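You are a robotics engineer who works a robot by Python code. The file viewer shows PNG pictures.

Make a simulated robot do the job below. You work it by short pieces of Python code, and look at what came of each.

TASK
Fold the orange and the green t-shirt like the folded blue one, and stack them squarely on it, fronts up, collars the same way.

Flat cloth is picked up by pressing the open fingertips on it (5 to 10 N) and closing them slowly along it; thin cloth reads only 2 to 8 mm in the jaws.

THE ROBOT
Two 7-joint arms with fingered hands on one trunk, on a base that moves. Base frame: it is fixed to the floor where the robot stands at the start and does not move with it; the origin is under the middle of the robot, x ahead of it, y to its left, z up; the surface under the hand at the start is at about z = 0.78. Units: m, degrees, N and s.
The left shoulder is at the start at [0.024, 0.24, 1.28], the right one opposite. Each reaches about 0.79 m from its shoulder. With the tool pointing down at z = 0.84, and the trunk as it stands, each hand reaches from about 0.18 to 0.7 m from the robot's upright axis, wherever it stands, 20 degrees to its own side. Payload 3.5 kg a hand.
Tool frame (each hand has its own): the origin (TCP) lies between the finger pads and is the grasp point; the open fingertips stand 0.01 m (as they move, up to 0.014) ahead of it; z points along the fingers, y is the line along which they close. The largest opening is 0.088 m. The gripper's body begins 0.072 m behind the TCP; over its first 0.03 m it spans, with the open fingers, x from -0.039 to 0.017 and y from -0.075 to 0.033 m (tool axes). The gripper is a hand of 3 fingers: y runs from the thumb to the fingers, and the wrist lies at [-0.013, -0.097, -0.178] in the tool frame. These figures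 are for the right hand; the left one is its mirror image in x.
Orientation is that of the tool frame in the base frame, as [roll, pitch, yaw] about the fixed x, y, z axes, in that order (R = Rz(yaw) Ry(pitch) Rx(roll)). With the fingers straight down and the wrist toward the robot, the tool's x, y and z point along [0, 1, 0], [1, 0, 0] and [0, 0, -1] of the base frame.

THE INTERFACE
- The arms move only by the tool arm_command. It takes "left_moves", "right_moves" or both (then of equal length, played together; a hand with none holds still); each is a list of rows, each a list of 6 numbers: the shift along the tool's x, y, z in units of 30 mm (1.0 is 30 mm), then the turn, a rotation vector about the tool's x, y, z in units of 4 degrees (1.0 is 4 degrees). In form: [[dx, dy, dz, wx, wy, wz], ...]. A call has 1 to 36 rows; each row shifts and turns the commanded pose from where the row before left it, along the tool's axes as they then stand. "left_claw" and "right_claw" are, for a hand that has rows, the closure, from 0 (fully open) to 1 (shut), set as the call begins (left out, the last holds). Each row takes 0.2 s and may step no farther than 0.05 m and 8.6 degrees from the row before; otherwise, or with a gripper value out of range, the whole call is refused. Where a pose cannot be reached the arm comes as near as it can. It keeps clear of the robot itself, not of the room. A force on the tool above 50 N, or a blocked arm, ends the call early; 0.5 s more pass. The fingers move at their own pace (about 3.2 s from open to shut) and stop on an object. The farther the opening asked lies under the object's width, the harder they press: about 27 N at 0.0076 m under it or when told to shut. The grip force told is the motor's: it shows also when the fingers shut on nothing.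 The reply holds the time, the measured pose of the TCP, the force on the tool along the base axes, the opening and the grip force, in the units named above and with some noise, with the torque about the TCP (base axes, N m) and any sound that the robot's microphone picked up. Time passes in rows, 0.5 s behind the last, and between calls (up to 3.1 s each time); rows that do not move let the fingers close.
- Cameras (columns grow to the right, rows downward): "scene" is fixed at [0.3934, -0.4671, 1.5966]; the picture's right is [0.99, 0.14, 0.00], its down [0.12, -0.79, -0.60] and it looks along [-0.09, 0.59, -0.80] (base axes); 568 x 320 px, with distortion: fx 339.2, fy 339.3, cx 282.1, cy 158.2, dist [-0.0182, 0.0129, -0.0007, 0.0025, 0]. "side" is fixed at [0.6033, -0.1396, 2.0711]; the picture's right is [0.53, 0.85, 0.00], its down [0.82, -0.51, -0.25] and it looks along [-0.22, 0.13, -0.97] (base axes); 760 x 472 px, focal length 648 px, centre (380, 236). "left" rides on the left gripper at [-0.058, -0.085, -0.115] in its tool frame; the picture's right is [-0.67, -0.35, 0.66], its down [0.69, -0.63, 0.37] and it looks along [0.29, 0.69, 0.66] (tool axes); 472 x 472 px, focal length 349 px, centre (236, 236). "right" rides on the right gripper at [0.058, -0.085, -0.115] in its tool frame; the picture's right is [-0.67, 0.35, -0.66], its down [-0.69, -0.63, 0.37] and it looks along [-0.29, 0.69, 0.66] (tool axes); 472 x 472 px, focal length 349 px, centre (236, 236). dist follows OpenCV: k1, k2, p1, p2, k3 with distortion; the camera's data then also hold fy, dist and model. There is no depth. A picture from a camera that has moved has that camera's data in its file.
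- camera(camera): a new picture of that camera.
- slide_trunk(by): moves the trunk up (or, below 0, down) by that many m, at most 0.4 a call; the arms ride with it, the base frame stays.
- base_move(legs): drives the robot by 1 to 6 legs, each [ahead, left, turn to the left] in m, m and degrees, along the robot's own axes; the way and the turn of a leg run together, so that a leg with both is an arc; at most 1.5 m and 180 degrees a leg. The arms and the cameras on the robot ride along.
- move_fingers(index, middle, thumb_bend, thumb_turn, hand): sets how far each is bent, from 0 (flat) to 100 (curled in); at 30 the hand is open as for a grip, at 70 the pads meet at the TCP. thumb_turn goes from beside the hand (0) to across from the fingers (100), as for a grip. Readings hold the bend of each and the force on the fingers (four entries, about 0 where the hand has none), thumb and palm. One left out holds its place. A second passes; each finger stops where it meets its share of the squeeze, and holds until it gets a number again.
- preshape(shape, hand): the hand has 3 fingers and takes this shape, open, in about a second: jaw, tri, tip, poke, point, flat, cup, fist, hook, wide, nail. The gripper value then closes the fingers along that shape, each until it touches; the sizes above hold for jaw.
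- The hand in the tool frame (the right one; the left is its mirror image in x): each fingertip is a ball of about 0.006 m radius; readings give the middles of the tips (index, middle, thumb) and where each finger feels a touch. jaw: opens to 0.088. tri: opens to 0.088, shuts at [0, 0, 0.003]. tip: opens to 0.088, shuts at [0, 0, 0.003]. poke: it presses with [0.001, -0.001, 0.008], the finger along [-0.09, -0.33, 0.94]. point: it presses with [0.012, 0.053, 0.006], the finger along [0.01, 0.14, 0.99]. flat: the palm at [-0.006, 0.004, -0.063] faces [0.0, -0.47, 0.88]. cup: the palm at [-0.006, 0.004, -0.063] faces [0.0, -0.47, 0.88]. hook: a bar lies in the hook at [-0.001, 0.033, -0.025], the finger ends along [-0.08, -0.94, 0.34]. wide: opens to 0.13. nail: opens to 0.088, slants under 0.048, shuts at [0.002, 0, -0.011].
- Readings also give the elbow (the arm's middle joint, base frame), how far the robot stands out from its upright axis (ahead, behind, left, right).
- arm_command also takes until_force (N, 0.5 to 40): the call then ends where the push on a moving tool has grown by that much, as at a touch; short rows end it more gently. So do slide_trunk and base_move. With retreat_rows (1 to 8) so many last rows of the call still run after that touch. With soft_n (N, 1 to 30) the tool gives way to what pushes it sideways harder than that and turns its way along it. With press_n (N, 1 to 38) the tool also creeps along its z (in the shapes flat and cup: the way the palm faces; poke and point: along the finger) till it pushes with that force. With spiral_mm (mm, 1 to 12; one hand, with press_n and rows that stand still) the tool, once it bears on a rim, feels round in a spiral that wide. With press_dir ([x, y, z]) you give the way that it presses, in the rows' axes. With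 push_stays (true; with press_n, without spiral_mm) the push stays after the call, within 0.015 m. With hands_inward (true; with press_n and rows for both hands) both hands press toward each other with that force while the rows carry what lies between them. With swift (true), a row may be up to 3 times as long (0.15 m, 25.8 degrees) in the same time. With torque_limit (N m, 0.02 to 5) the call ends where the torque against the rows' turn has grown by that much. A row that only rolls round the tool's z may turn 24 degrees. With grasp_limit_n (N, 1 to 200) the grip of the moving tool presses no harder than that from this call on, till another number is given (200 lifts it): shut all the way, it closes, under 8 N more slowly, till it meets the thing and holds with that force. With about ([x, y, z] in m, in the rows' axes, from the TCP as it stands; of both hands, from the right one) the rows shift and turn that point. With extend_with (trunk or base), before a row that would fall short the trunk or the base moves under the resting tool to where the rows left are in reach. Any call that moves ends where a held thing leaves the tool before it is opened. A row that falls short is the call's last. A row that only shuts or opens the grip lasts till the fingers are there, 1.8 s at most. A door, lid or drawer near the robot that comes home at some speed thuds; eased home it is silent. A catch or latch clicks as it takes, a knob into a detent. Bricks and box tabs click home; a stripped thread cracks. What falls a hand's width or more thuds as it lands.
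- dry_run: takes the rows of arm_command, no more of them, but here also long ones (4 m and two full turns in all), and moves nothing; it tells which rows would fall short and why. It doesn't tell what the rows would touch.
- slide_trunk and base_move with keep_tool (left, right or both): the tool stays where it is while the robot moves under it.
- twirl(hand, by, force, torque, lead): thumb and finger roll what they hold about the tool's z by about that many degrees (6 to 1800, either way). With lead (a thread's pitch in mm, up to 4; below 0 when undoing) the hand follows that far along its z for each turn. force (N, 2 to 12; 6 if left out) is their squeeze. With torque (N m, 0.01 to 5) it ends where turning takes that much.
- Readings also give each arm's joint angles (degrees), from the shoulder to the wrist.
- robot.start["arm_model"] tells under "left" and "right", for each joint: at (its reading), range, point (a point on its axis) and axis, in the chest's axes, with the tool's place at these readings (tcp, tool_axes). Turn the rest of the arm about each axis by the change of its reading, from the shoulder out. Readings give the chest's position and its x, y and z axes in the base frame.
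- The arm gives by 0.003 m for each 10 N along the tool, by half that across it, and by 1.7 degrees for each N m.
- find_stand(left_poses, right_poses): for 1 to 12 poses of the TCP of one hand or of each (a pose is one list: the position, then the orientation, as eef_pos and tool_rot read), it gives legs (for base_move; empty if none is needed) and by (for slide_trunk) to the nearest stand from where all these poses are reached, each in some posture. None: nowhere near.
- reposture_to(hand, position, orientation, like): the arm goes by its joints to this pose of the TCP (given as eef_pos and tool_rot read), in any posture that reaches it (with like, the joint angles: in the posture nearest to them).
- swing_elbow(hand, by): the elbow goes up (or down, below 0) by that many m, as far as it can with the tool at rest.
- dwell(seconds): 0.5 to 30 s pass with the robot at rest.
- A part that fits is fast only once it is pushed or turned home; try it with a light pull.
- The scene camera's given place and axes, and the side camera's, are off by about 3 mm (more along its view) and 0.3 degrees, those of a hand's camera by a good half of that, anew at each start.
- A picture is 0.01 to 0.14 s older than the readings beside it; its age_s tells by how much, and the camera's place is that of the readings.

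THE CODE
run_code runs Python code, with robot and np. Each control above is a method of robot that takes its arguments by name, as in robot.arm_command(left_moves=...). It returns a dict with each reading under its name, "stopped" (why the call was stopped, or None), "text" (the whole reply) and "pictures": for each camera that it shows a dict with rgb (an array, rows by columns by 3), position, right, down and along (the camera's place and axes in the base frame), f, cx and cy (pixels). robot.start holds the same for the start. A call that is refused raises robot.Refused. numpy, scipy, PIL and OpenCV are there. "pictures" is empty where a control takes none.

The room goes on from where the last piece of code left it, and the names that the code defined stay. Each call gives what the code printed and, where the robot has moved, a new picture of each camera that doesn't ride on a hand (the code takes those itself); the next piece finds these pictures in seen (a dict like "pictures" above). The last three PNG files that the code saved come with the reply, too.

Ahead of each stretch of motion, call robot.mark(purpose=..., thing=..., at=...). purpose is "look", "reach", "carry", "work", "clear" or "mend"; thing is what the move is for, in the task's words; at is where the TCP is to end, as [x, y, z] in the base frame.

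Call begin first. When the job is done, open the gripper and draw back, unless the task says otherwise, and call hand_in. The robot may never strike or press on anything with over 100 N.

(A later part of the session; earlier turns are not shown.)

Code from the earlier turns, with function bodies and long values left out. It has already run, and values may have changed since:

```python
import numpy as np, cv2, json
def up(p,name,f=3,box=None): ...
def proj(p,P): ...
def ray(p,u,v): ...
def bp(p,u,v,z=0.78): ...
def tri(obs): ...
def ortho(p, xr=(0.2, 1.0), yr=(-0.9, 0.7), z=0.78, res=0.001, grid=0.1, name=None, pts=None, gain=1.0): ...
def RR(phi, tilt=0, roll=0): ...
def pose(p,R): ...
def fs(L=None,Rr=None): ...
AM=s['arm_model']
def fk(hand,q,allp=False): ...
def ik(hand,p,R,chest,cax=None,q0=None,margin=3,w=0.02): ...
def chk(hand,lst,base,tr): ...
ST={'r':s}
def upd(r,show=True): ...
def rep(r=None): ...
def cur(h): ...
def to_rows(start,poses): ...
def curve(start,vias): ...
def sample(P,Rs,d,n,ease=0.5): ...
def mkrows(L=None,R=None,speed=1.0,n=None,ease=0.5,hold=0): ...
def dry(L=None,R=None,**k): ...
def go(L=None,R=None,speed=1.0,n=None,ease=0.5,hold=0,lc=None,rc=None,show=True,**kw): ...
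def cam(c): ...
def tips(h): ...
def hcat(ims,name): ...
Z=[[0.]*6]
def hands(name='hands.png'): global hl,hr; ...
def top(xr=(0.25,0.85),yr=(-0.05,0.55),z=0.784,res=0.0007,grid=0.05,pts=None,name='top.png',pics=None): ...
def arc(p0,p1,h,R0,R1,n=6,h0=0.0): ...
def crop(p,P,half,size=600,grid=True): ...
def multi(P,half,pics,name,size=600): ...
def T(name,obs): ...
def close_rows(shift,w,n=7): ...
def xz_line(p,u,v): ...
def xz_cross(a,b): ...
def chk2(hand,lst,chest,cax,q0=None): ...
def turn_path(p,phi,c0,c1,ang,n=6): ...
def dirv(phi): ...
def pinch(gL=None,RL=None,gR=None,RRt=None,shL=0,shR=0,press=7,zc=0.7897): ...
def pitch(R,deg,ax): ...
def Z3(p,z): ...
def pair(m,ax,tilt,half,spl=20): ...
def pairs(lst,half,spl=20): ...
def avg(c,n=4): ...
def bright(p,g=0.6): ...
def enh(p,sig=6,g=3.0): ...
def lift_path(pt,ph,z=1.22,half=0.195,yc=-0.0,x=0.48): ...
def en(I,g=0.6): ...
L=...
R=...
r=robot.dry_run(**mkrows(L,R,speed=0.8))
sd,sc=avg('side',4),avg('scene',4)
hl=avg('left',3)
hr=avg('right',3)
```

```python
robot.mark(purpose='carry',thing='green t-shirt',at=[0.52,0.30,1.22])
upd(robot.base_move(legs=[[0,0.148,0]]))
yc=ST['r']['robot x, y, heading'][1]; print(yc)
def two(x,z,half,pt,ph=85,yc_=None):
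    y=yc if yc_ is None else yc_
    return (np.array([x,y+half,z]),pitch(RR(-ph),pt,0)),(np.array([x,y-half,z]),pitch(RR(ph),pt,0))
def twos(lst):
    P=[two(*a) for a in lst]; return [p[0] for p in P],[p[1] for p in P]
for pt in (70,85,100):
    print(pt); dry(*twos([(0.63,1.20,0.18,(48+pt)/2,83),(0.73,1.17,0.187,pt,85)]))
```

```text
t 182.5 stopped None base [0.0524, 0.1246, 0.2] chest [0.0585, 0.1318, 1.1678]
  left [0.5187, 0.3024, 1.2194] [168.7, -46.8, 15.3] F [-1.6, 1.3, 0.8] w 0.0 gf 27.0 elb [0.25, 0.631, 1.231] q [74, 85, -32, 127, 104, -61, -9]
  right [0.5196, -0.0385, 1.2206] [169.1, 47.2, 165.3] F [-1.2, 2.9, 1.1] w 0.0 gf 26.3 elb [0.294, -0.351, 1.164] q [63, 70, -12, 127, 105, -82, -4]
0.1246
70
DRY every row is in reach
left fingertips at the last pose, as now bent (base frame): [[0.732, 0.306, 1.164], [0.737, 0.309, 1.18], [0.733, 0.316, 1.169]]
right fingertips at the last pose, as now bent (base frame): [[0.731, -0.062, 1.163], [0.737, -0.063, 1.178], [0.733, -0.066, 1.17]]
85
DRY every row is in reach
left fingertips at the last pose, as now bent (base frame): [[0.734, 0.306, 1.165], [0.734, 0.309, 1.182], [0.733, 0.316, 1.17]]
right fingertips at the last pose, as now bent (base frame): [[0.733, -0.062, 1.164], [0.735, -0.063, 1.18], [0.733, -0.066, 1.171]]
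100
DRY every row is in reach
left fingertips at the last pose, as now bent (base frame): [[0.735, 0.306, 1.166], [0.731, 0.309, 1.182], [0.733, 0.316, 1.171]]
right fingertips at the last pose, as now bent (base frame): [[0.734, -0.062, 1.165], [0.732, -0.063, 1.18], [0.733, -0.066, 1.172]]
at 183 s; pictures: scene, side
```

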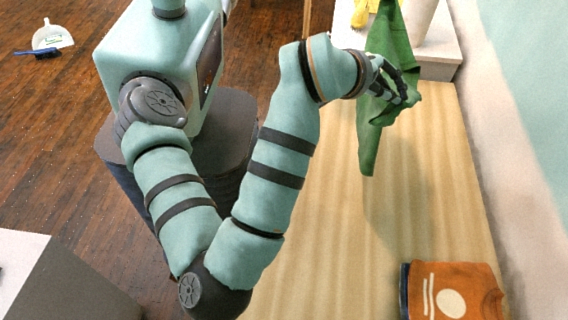

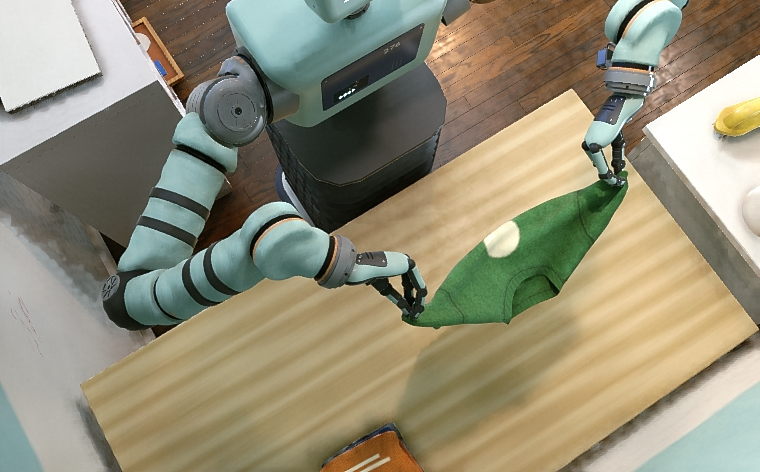

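```python
yc=0.132
L,R=twos([(0.63,1.20,0.178,68,83),(0.73,1.17,0.186,88,85)])
robot.mark(purpose='work',thing='green t-shirt',at=[0.73,yc+0.186,1.17])
go(L,R,speed=0.8,hold=1)
hands()
sd,sc=avg('side',3),avg('scene',3)
hcat([en(crop(sd,(0.73,yc,1.12),0.22,900),0.8),en(crop(sc,(0.73,yc,1.02),0.3,760),0.9)],'m.png')
```

```text
t 186.3 stopped None base [0.0524, 0.1244, 0.1] chest [0.0595, 0.1297, 1.168]
  left [0.7301, 0.3162, 1.1702] [112.7, -84.6, 67.3] F [-3.8, 1.7, -0.6] w 0.0 gf 27.0 elb [0.323, 0.577, 1.113] q [61, 60, -38, 95, 64, -17, -63]
  right [0.7296, -0.0559, 1.1704] [111.8, 84.6, 111.4] F [-0.1, 1.6, 1.6] w 0.0 gf 27.3 elb [0.331, -0.263, 1.029] q [51, 41, -11, 96, 72, -40, -80]
at 188 s; pictures: scene, side, hands.png, m.png
```

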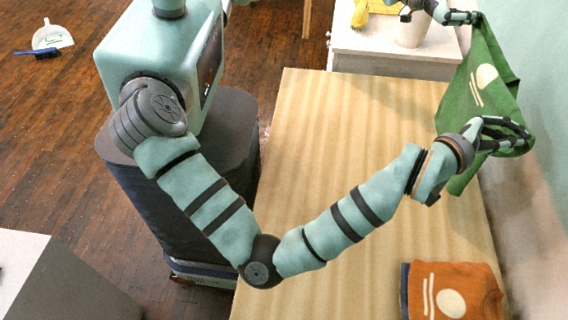

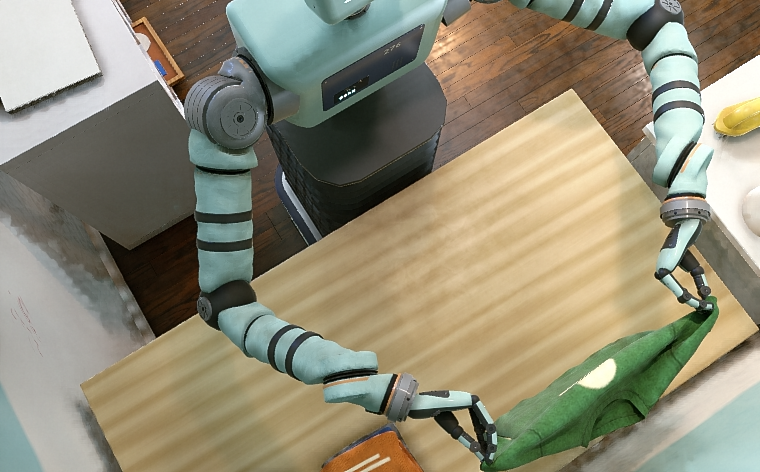

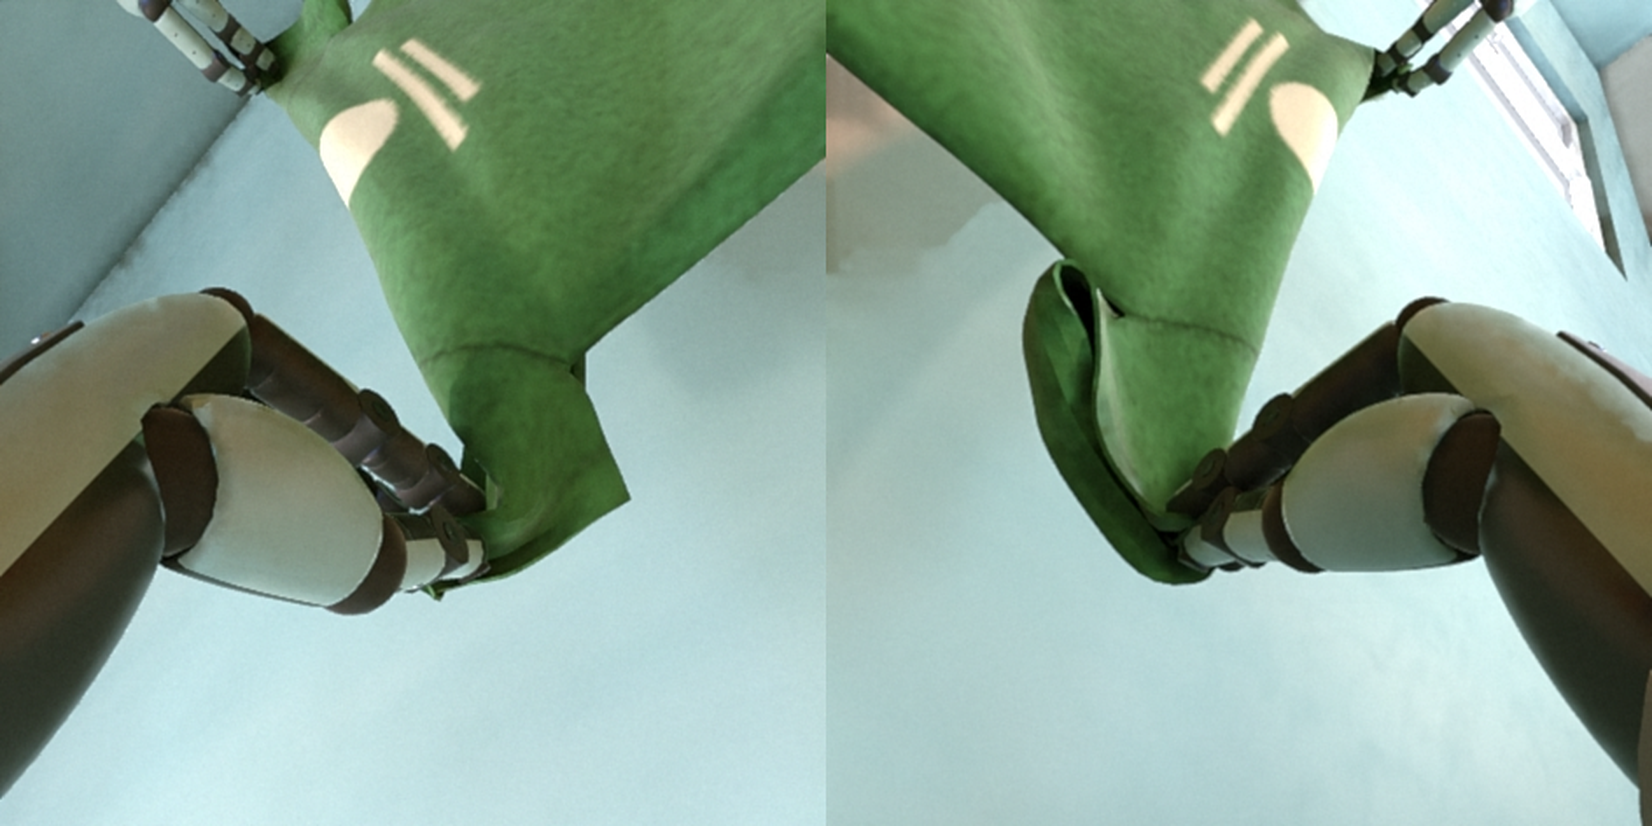

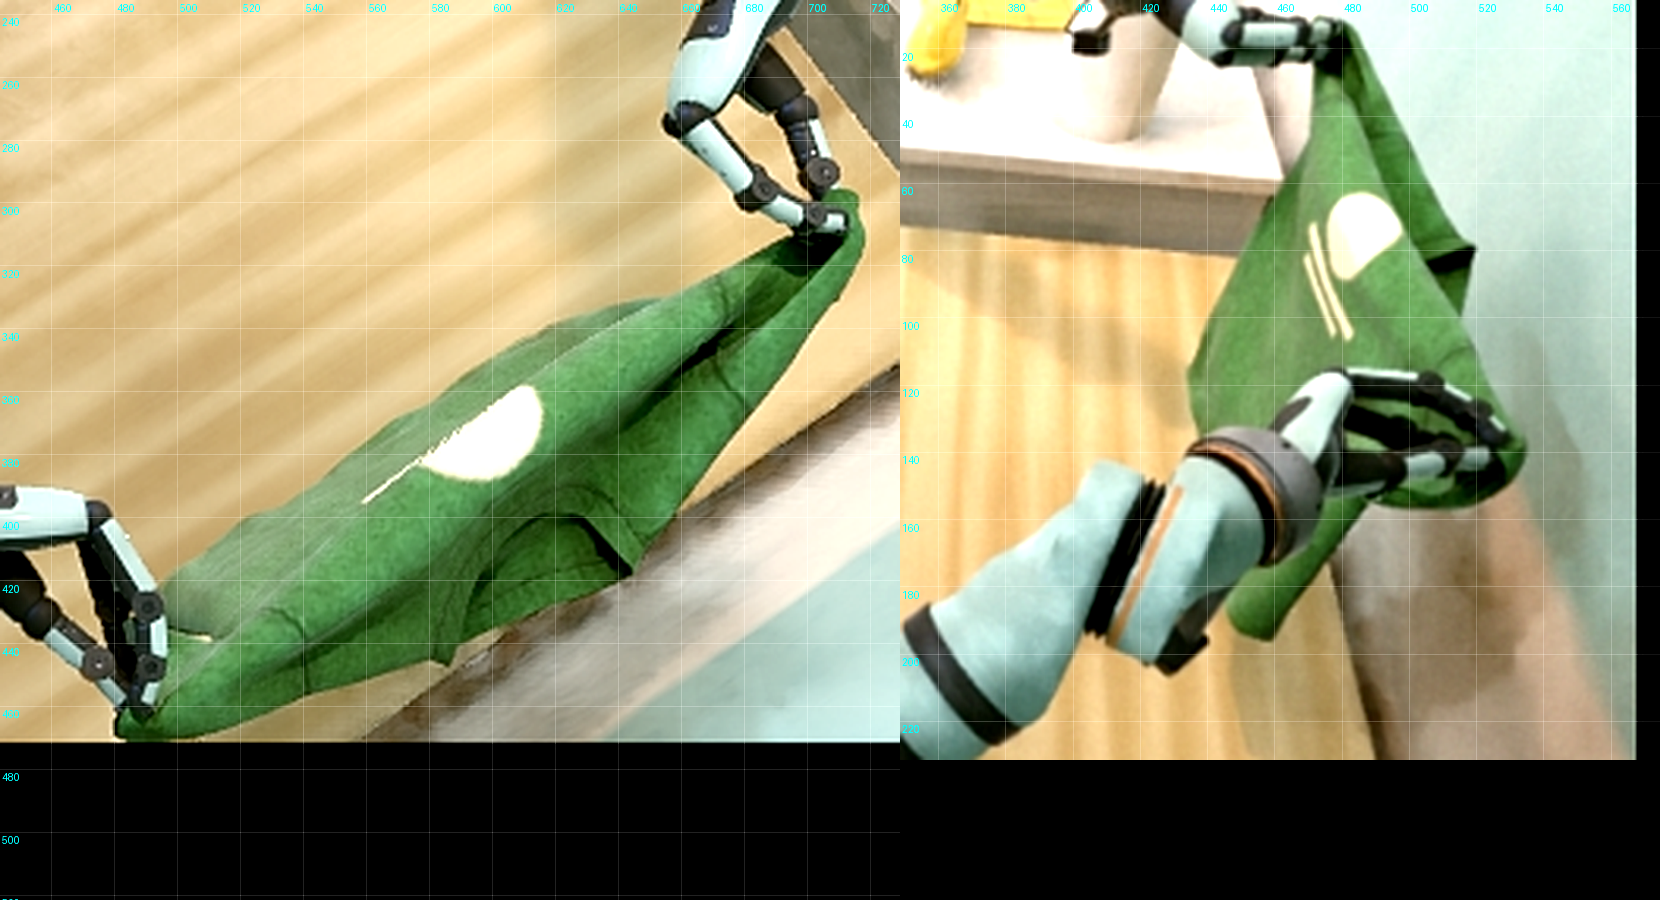

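```python
lay=[(0.745,1.125,0.186,88,85),(0.738,1.08,0.186,88,85),(0.685,1.028,0.186,86,85),(0.585,0.94,0.186,80,85),(0.505,0.87,0.186,70,85),(0.452,0.832,0.186,62,85)]
L,R=twos(lay)
r=dry(L,R,speed=0.75)
r0=ST['r']
for h,P in (('left',L),('right',R)): chk2(h,P[-2:],r0['chest position'],np.array(r0['chest axes']).T,r0[h+'_joint angles'])
print(AM['left']['range'])
```

```text
DRY every row is in reach
left fingertips at the last pose, as now bent (base frame): [[0.454, 0.313, 0.825], [0.461, 0.317, 0.84], [0.456, 0.324, 0.831]]
right fingertips at the last pose, as now bent (base frame): [[0.453, -0.054, 0.825], [0.461, -0.054, 0.838], [0.456, -0.057, 0.831]]
left [0.505 0.318 0.87 ] err 0.0 mm 0.0 deg [  1.  47. -24. 122.  41. -17. -68.] [0.1  0.58 0.95]
left [0.452 0.318 0.832] err 0.0 mm 0.0 deg [ -6.  47. -25. 125.  40. -20. -65.] [0.07 0.58 0.95]
right [ 0.505 -0.054  0.87 ] err 0.0 mm 0.0 deg [ -3.  35. -15. 122.  59. -28. -88.] [ 0.08 -0.28  0.91]
right [ 0.452 -0.054  0.832] err 0.0 mm 0.0 deg [-11.  35. -16. 125.  58. -31. -85.] [ 0.04 -0.28  0.92]
[[-66.0, 170.0], [-23.0, 147.0], [-147.0, 147.0], [2.0, 144.0], [-164.0, 164.0], [-164.0, 164.0], [-172.0, 172.0]]
at 188 s; pictures: scene, side
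```

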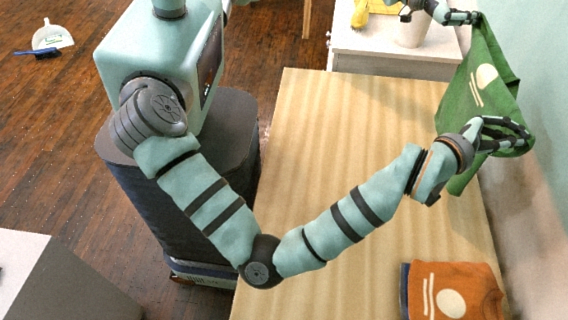

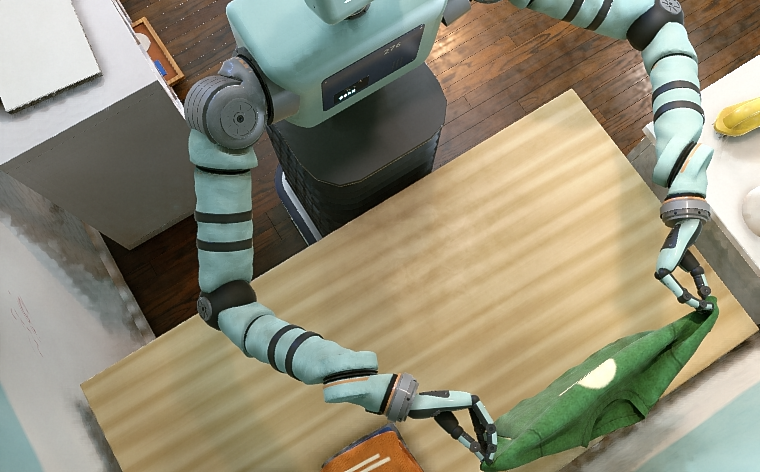

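```python
yc=0.131
L,R=twos(lay)
robot.mark(purpose='work',thing='green t-shirt',at=[0.452,yc+0.186,0.832])
go(L,R,speed=0.75)
hands()
top((0.28,0.88),(-0.17,0.43))
```

```text
t 192.9 stopped None base [0.0524, 0.1244, 0.1] chest [0.0565, 0.1297, 1.1684]
  left [0.4539, 0.3172, 0.8317] [170.7, -61.8, 10.3] F [-0.4, 1.3, 0.9] w 0.0 gf 27.2 elb [0.064, 0.58, 0.949] q [-6, 46, -24, 125, 43, -21, -67]
  right [0.4531, -0.056, 0.8312] [170.3, 61.6, 169.2] F [-1.4, 2.1, -0.4] w 0.0 gf 26.8 elb [0.0339, -0.27, 0.915] q [-11, 33, -14, 125, 62, -33, -89]
at 193 s; pictures: scene, side, hands.png, top.png
```

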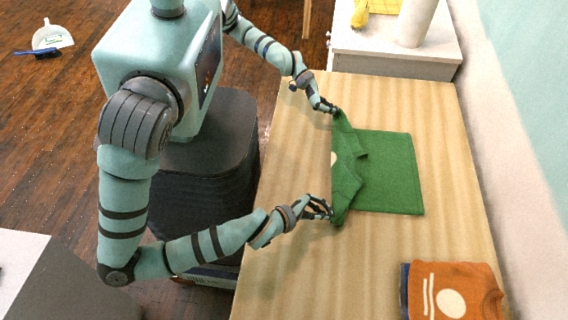

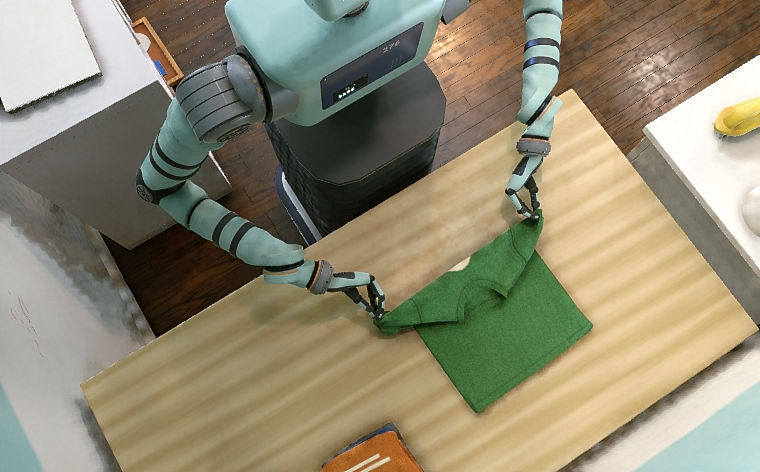

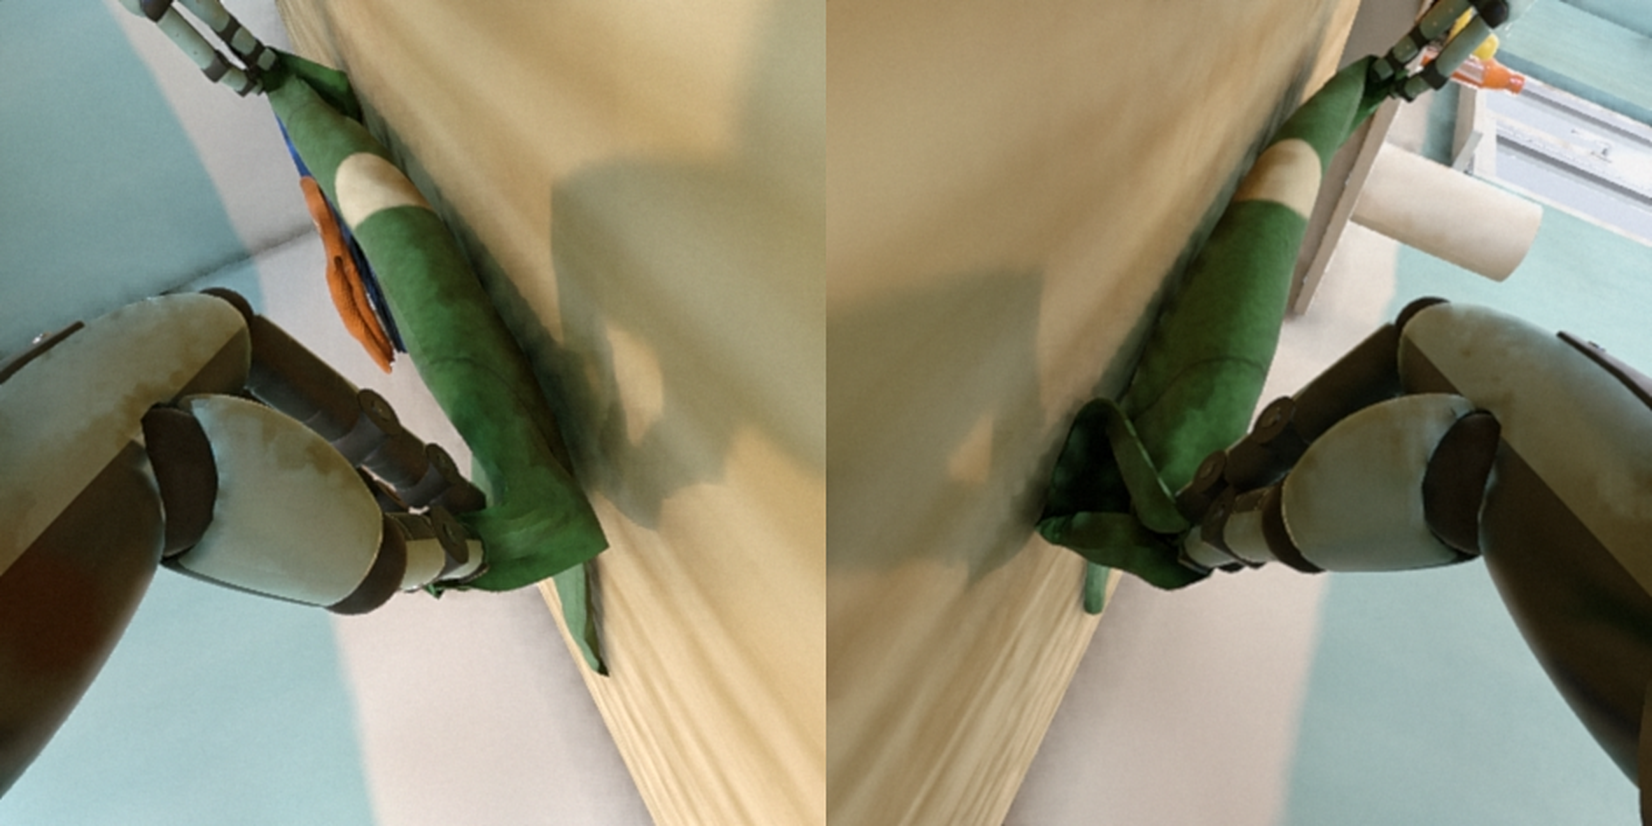

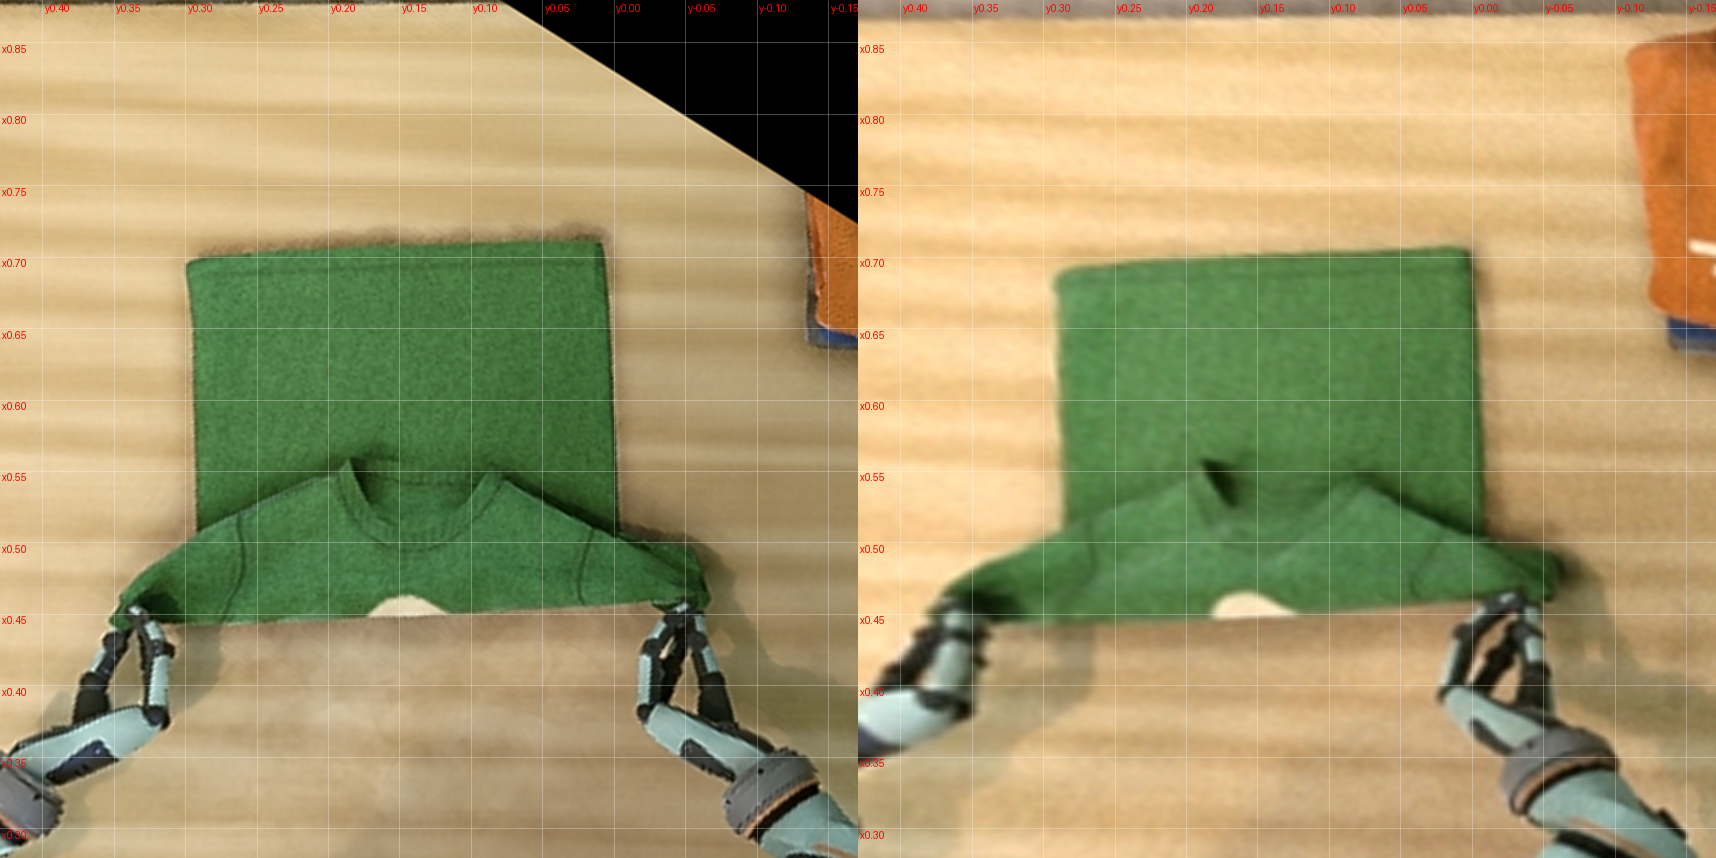

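```python
robot.mark(purpose='clear',thing='green t-shirt',at=[0.43,yc+0.19,0.87])
upd(robot.arm_command(left_moves=Z*4,right_moves=Z*4,left_claw=0.68,right_claw=0.68),False)
yc=0.147
L=[(np.array([0.428,0.319,0.852]),pitch(RR(-85),56,0)),(np.array([0.45,0.30,0.90]),pitch(RR(-84),32,0)),(np.array([0.55,0.245,0.885]),pitch(RR(-82),4,0))]
R=[(np.array([0.428,-0.057,0.852]),pitch(RR(85),56,0)),(np.array([0.45,-0.025,0.90]),pitch(RR(84),32,0)),(np.array([0.555,0.05,0.885]),pitch(RR(82),4,0))]
r=robot.dry_run(**mkrows(L,R)); assert 'short' not in r['text'], r['text']
robot.mark(purpose='reach',thing='green t-shirt (collar flap)',at=[0.55,0.245,0.885])
go(L,R)
hands()
top((0.28,0.78),(-0.13,0.43),res=0.00065)
```

```text
t 197.1 stopped None base [0.0524, 0.1244, 0.1] chest [0.06, 0.1297, 1.1681]
  left [0.5511, 0.2454, 0.8851] [179.7, -3.6, 8.3] F [-0.1, 3.1, 0.0] w 0.0286 gf 0.1 elb [0.319, 0.526, 1.018] q [49, 42, -37, 95, 103, -84, -15]
  right [0.5556, 0.0501, 0.8854] [179.8, 3.6, 172.0] F [-2.4, 4.0, 0.0] w 0.0299 gf 0.0 elb [0.322, -0.214, 0.98] q [46, 30, -27, 93, 96, -96, -10]
at 197 s; pictures: scene, side, hands.png, top.png
```

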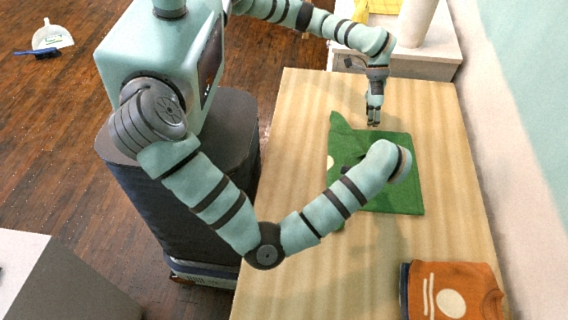

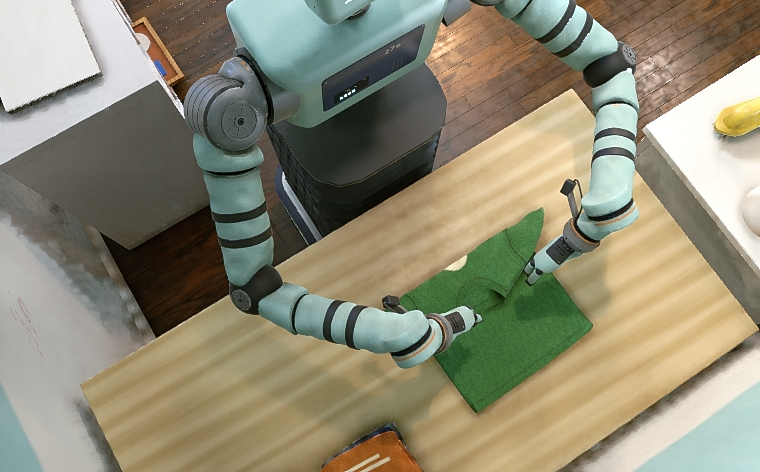

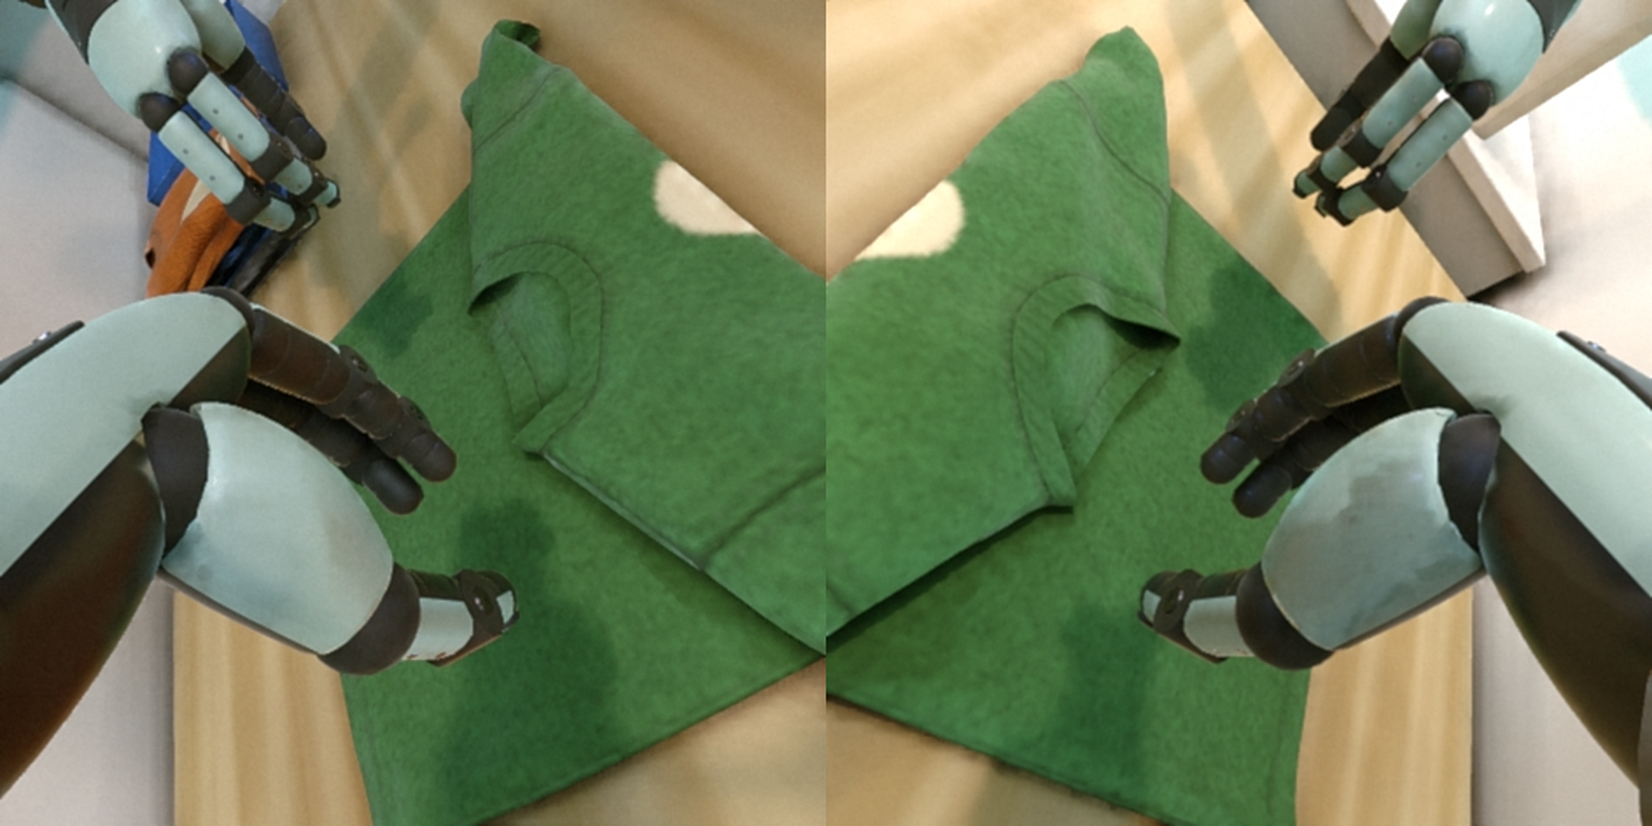

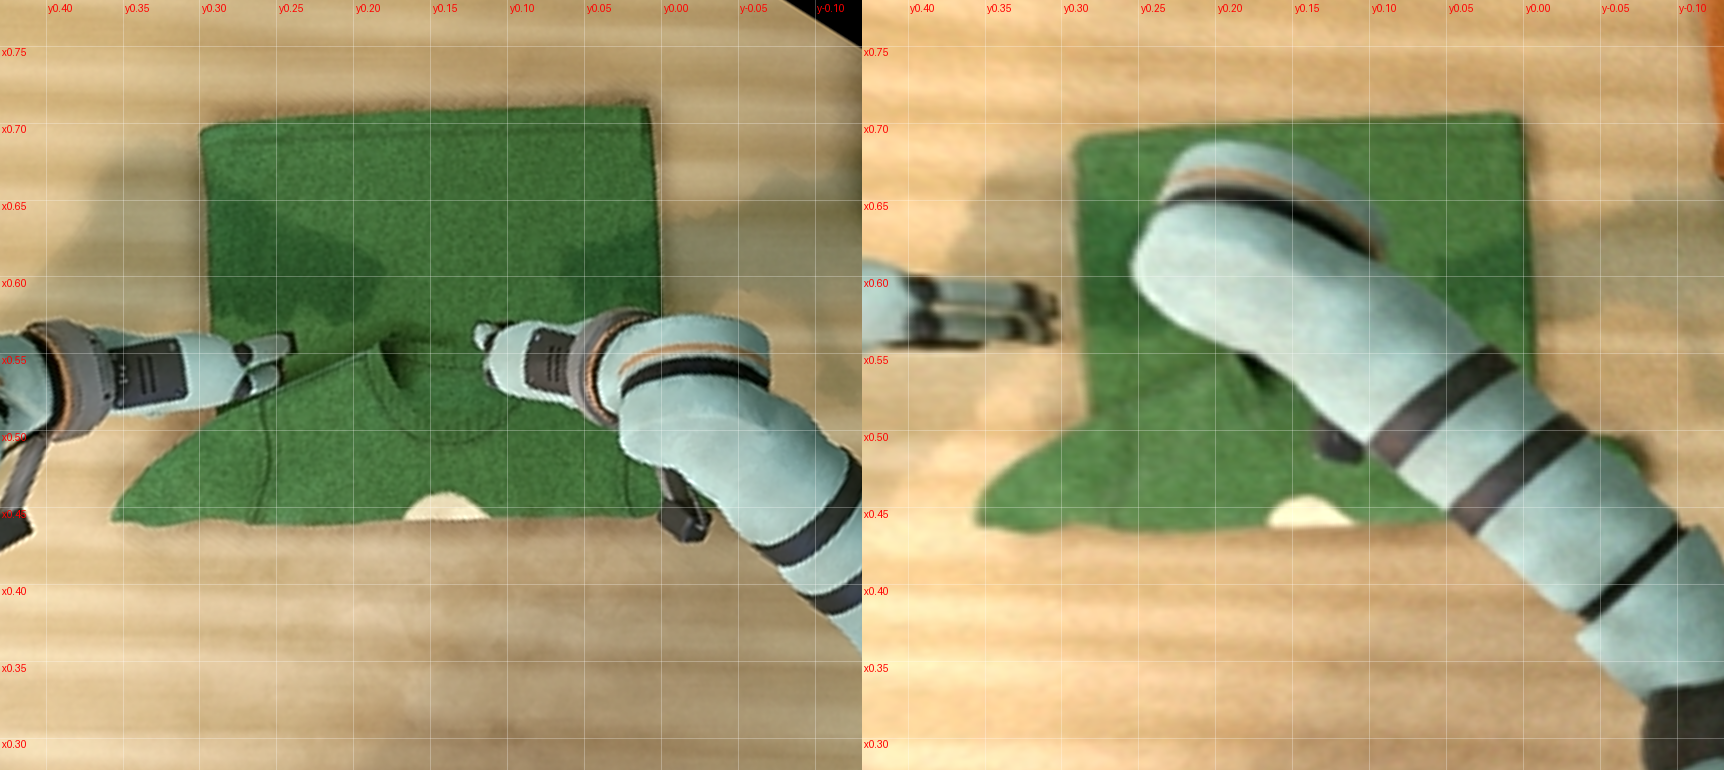

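```python
k=1.75
def o2(a,b): return [(hl,a[0]/k,a[1]/k),(hr,(b[0]-826)/k,b[1]/k)]
T('collar tip L',o2((513,443),(1180,342)))
T('collar tip R',o2((470,314),(1073,511)))
T('band L',o2((543,455),(1164,313)))
T('shoulder L',o2((704,568),(1168,212)))
T('shoulder R',o2((471,158),(855,619)))
T('front neck',o2((570,330),(1050,345)))
T('armpit L edge',o2((820,657),(1172,186)))
for base_back in (0,):
    Ls=[(np.array([0.562,0.225,0.83]),pitch(RR(-84),-4,0)),(np.array([0.555,0.222,0.797]),pitch(RR(-84),-8,0)),(np.array([0.45,0.22,0.798]),pitch(RR(-84),-10,0)),(np.array([0.37,0.217,0.80]),pitch(RR(-84),-10,0)),(np.array([0.31,0.215,0.80]),pitch(RR(-84),-10,0))]
    Rs=[(np.array([p[0],0.29-p[1]-0.004,p[2]]),pitch(RR(84),t,0)) for (p,_),t in zip(Ls,(-4,-8,-10,-10,-10))]
    dry(Ls,Rs)
```

```text
collar tip L [0.5609 0.1785 0.803 ] [[-0.6, 0.2], [-0.5, -0.2]]
collar tip R [0.5587 0.084  0.7869] [[-0.4, 0.2], [-0.6, -0.3]]
band L [0.5505 0.1902 0.7996] [[2.2, -1.2], [1.8, 0.9]]
shoulder L [0.5245 0.2558 0.7944] [[-1.5, 0.6], [-0.8, -0.5]]
shoulder R [0.5106 0.0131 0.8061] [[-1.2, 1.0], [-3.0, -1.4]]
front neck [0.5175 0.1394 0.7883] [[1.9, -1.3], [2.0, 1.3]]
armpit L edge [0.5165 0.2888 0.7849] [[-9.4, 3.8], [-3.7, -3.0]]
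DRY every row is in reach
left fingertips at the last pose, as now bent (base frame): [[0.306, 0.194, 0.794], [0.32, 0.195, 0.793], [0.307, 0.235, 0.796]]
right fingertips at the last pose, as now bent (base frame): [[0.306, 0.091, 0.795], [0.32, 0.09, 0.793], [0.307, 0.05, 0.796]]
at 197 s; pictures: scene, side
```

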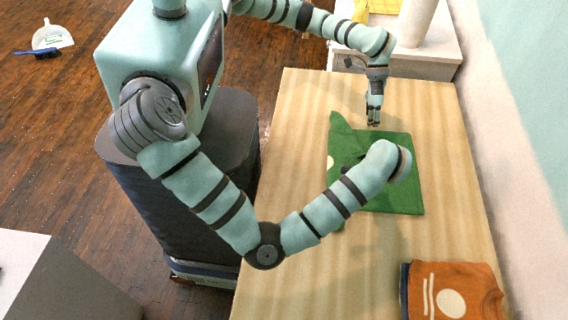

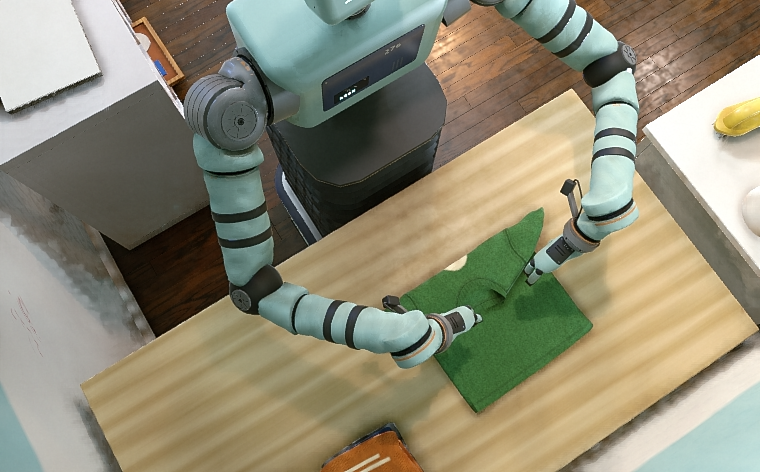

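```python
def sw(lst):
    return [(np.array([x,yl,z]),pitch(RR(-84),t,0)) for x,yl,yr,z,t in lst],[(np.array([x,yr,z]),pitch(RR(84),t,0)) for x,yl,yr,z,t in lst]
robot.mark(purpose='reach',thing='green t-shirt (collar flap)',at=[0.565,0.218,0.798])
go(*sw([(0.578,0.228,0.051,0.84,-3),(0.575,0.219,0.052,0.807,-8),(0.562,0.218,0.052,0.7978,-10)]),show=False)
robot.mark(purpose='work',thing='green t-shirt (collar flap)',at=[0.44,0.218,0.799])
go(*sw([(0.50,0.218,0.053,0.7978,-10),(0.44,0.218,0.055,0.799,-10)]),speed=0.6)
hands()
top((0.25,0.75),(-0.13,0.43),res=0.00065)
```

```text
t 199.8 stopped None base [0.0525, 0.1244, 0.1] chest [0.0583, 0.1297, 1.168]
  left [0.4405, 0.2173, 0.7995] [-179.1, 10.0, 6.2] F [-0.9, 2.4, 2.1] w 0.0286 gf 0.1 elb [0.274, 0.524, 0.969] q [37, 39, -43, 102, 101, -83, -10]
  right [0.4402, 0.0553, 0.7983] [-178.8, -9.8, 173.9] F [-2.1, 2.1, 1.5] w 0.0299 gf 0.1 elb [0.257, -0.23, 0.933] q [32, 30, -33, 102, 97, -95, -6]
at 200 s; pictures: scene, side, hands.png, top.png
```

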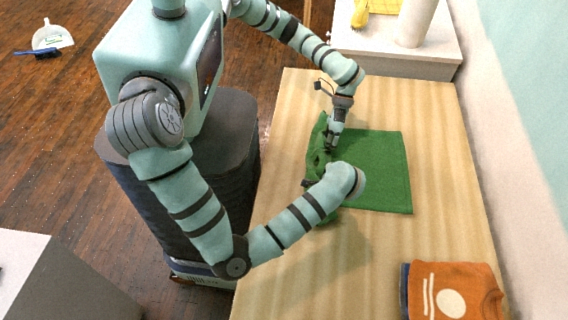

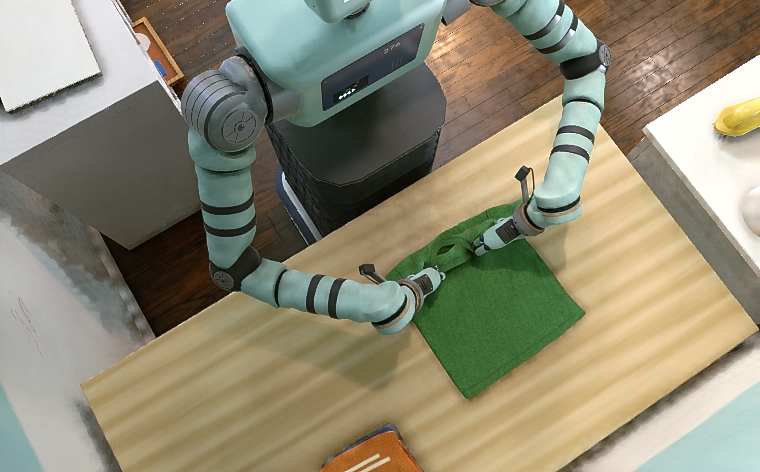

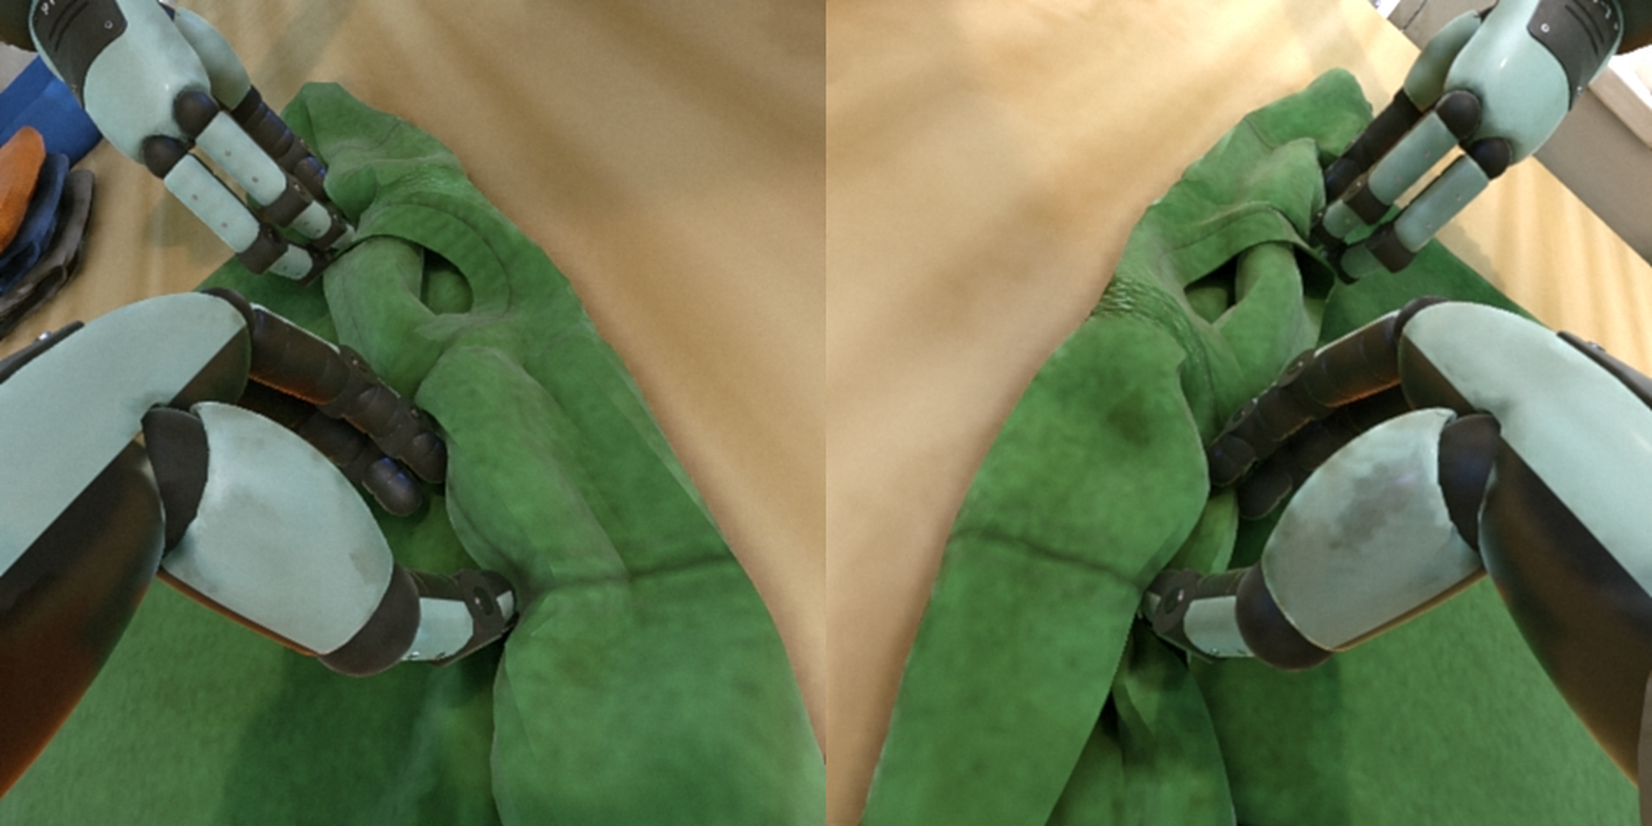

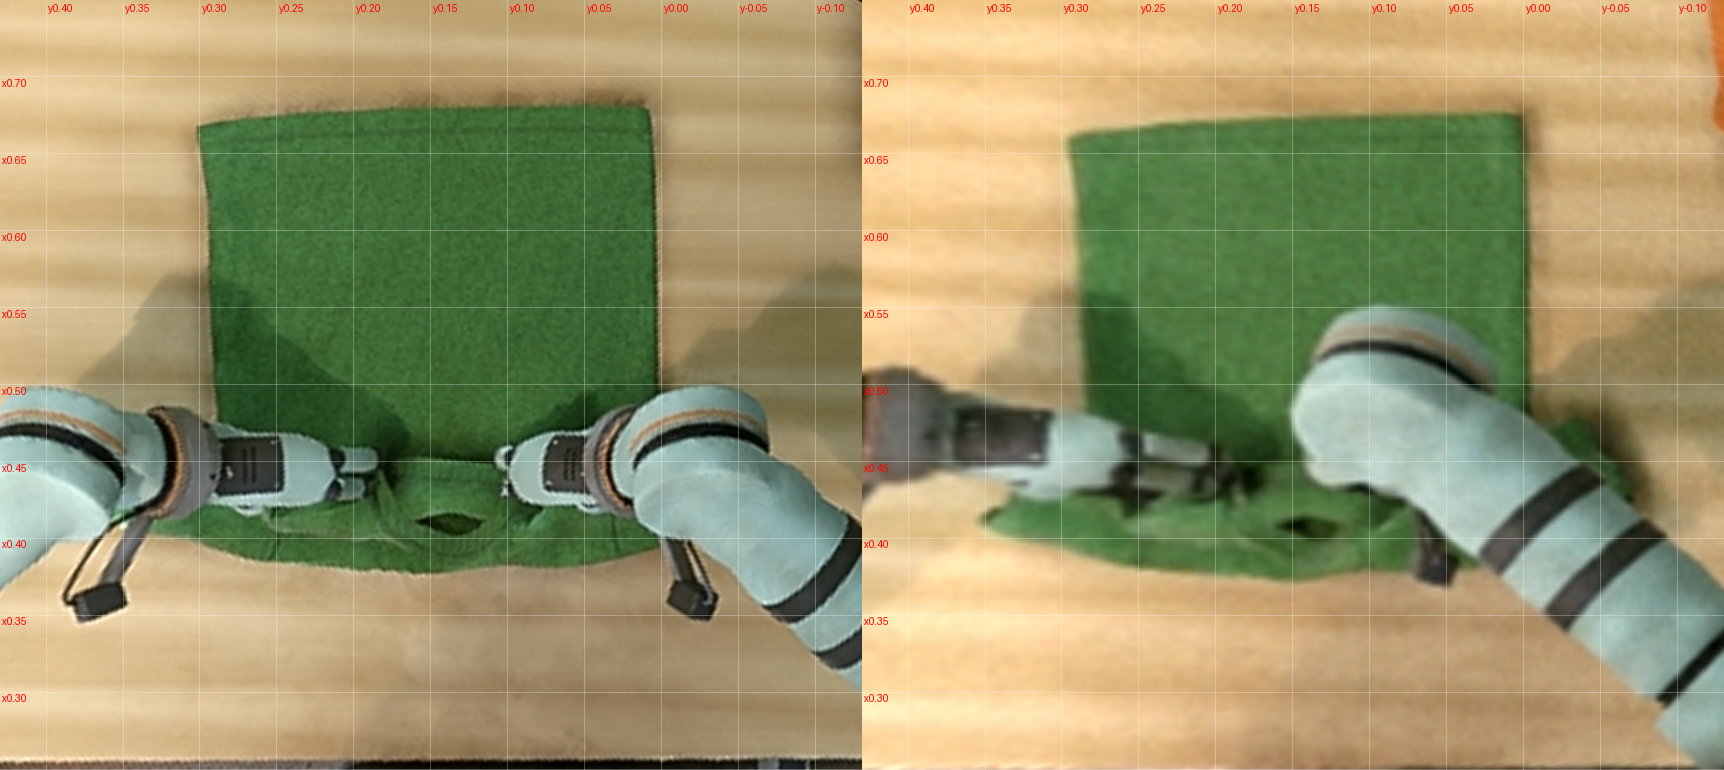

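```python
print({k:v for k,v in ST['r'].items() if 'stand' in k or 'out' in k})
L=[(np.array([0.46,0.219,0.81]),pitch(RR(-82),-10,0)),(np.array([0.475,0.222,0.845]),pitch(RR(-62),-10,0)),(np.array([0.465,0.225,0.865]),pitch(RR(-35),-12,0))]
R=[(np.array([0.46,0.054,0.81]),pitch(RR(82),-10,0)),(np.array([0.475,0.052,0.845]),pitch(RR(62),-10,0)),(np.array([0.465,0.05,0.865]),pitch(RR(35),-12,0))]
r=robot.dry_run(**mkrows(L,R)); assert 'short' not in r['text'], r['text']
robot.mark(purpose='mend',thing='green t-shirt (collar flap)',at=[0.465,0.225,0.865])
go(L,R)
hands()
top((0.25,0.75),(-0.13,0.43),res=0.00065)
```

```text
{"left joints allow a turn about the tool's z of": [230.0, -130.0], "right joints allow a turn about the tool's z of": [110.0, -230.0], 'stands out': [0.48, 0.24, 0.47, 0.44]}
t 202.7 stopped None base [0.0524, 0.1244, 0.1] chest [0.0587, 0.1297, 1.1677]
  left [0.4651, 0.2249, 0.8647] [-170.1, 6.9, 55.7] F [-0.5, 0.9, 0.4] w 0.0286 gf 0.0 elb [0.296, 0.54, 1.004] q [44, 45, -45, 119, 78, -92, 62]
  right [0.4654, 0.0502, 0.8658] [-170.2, -6.6, 124.4] F [-2.2, 1.8, 1.0] w 0.0299 gf 0.0 elb [0.281, -0.24, 0.955] q [37, 34, -35, 118, 77, -106, 61]
at 203 s; pictures: scene, side, hands.png, top.png
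```

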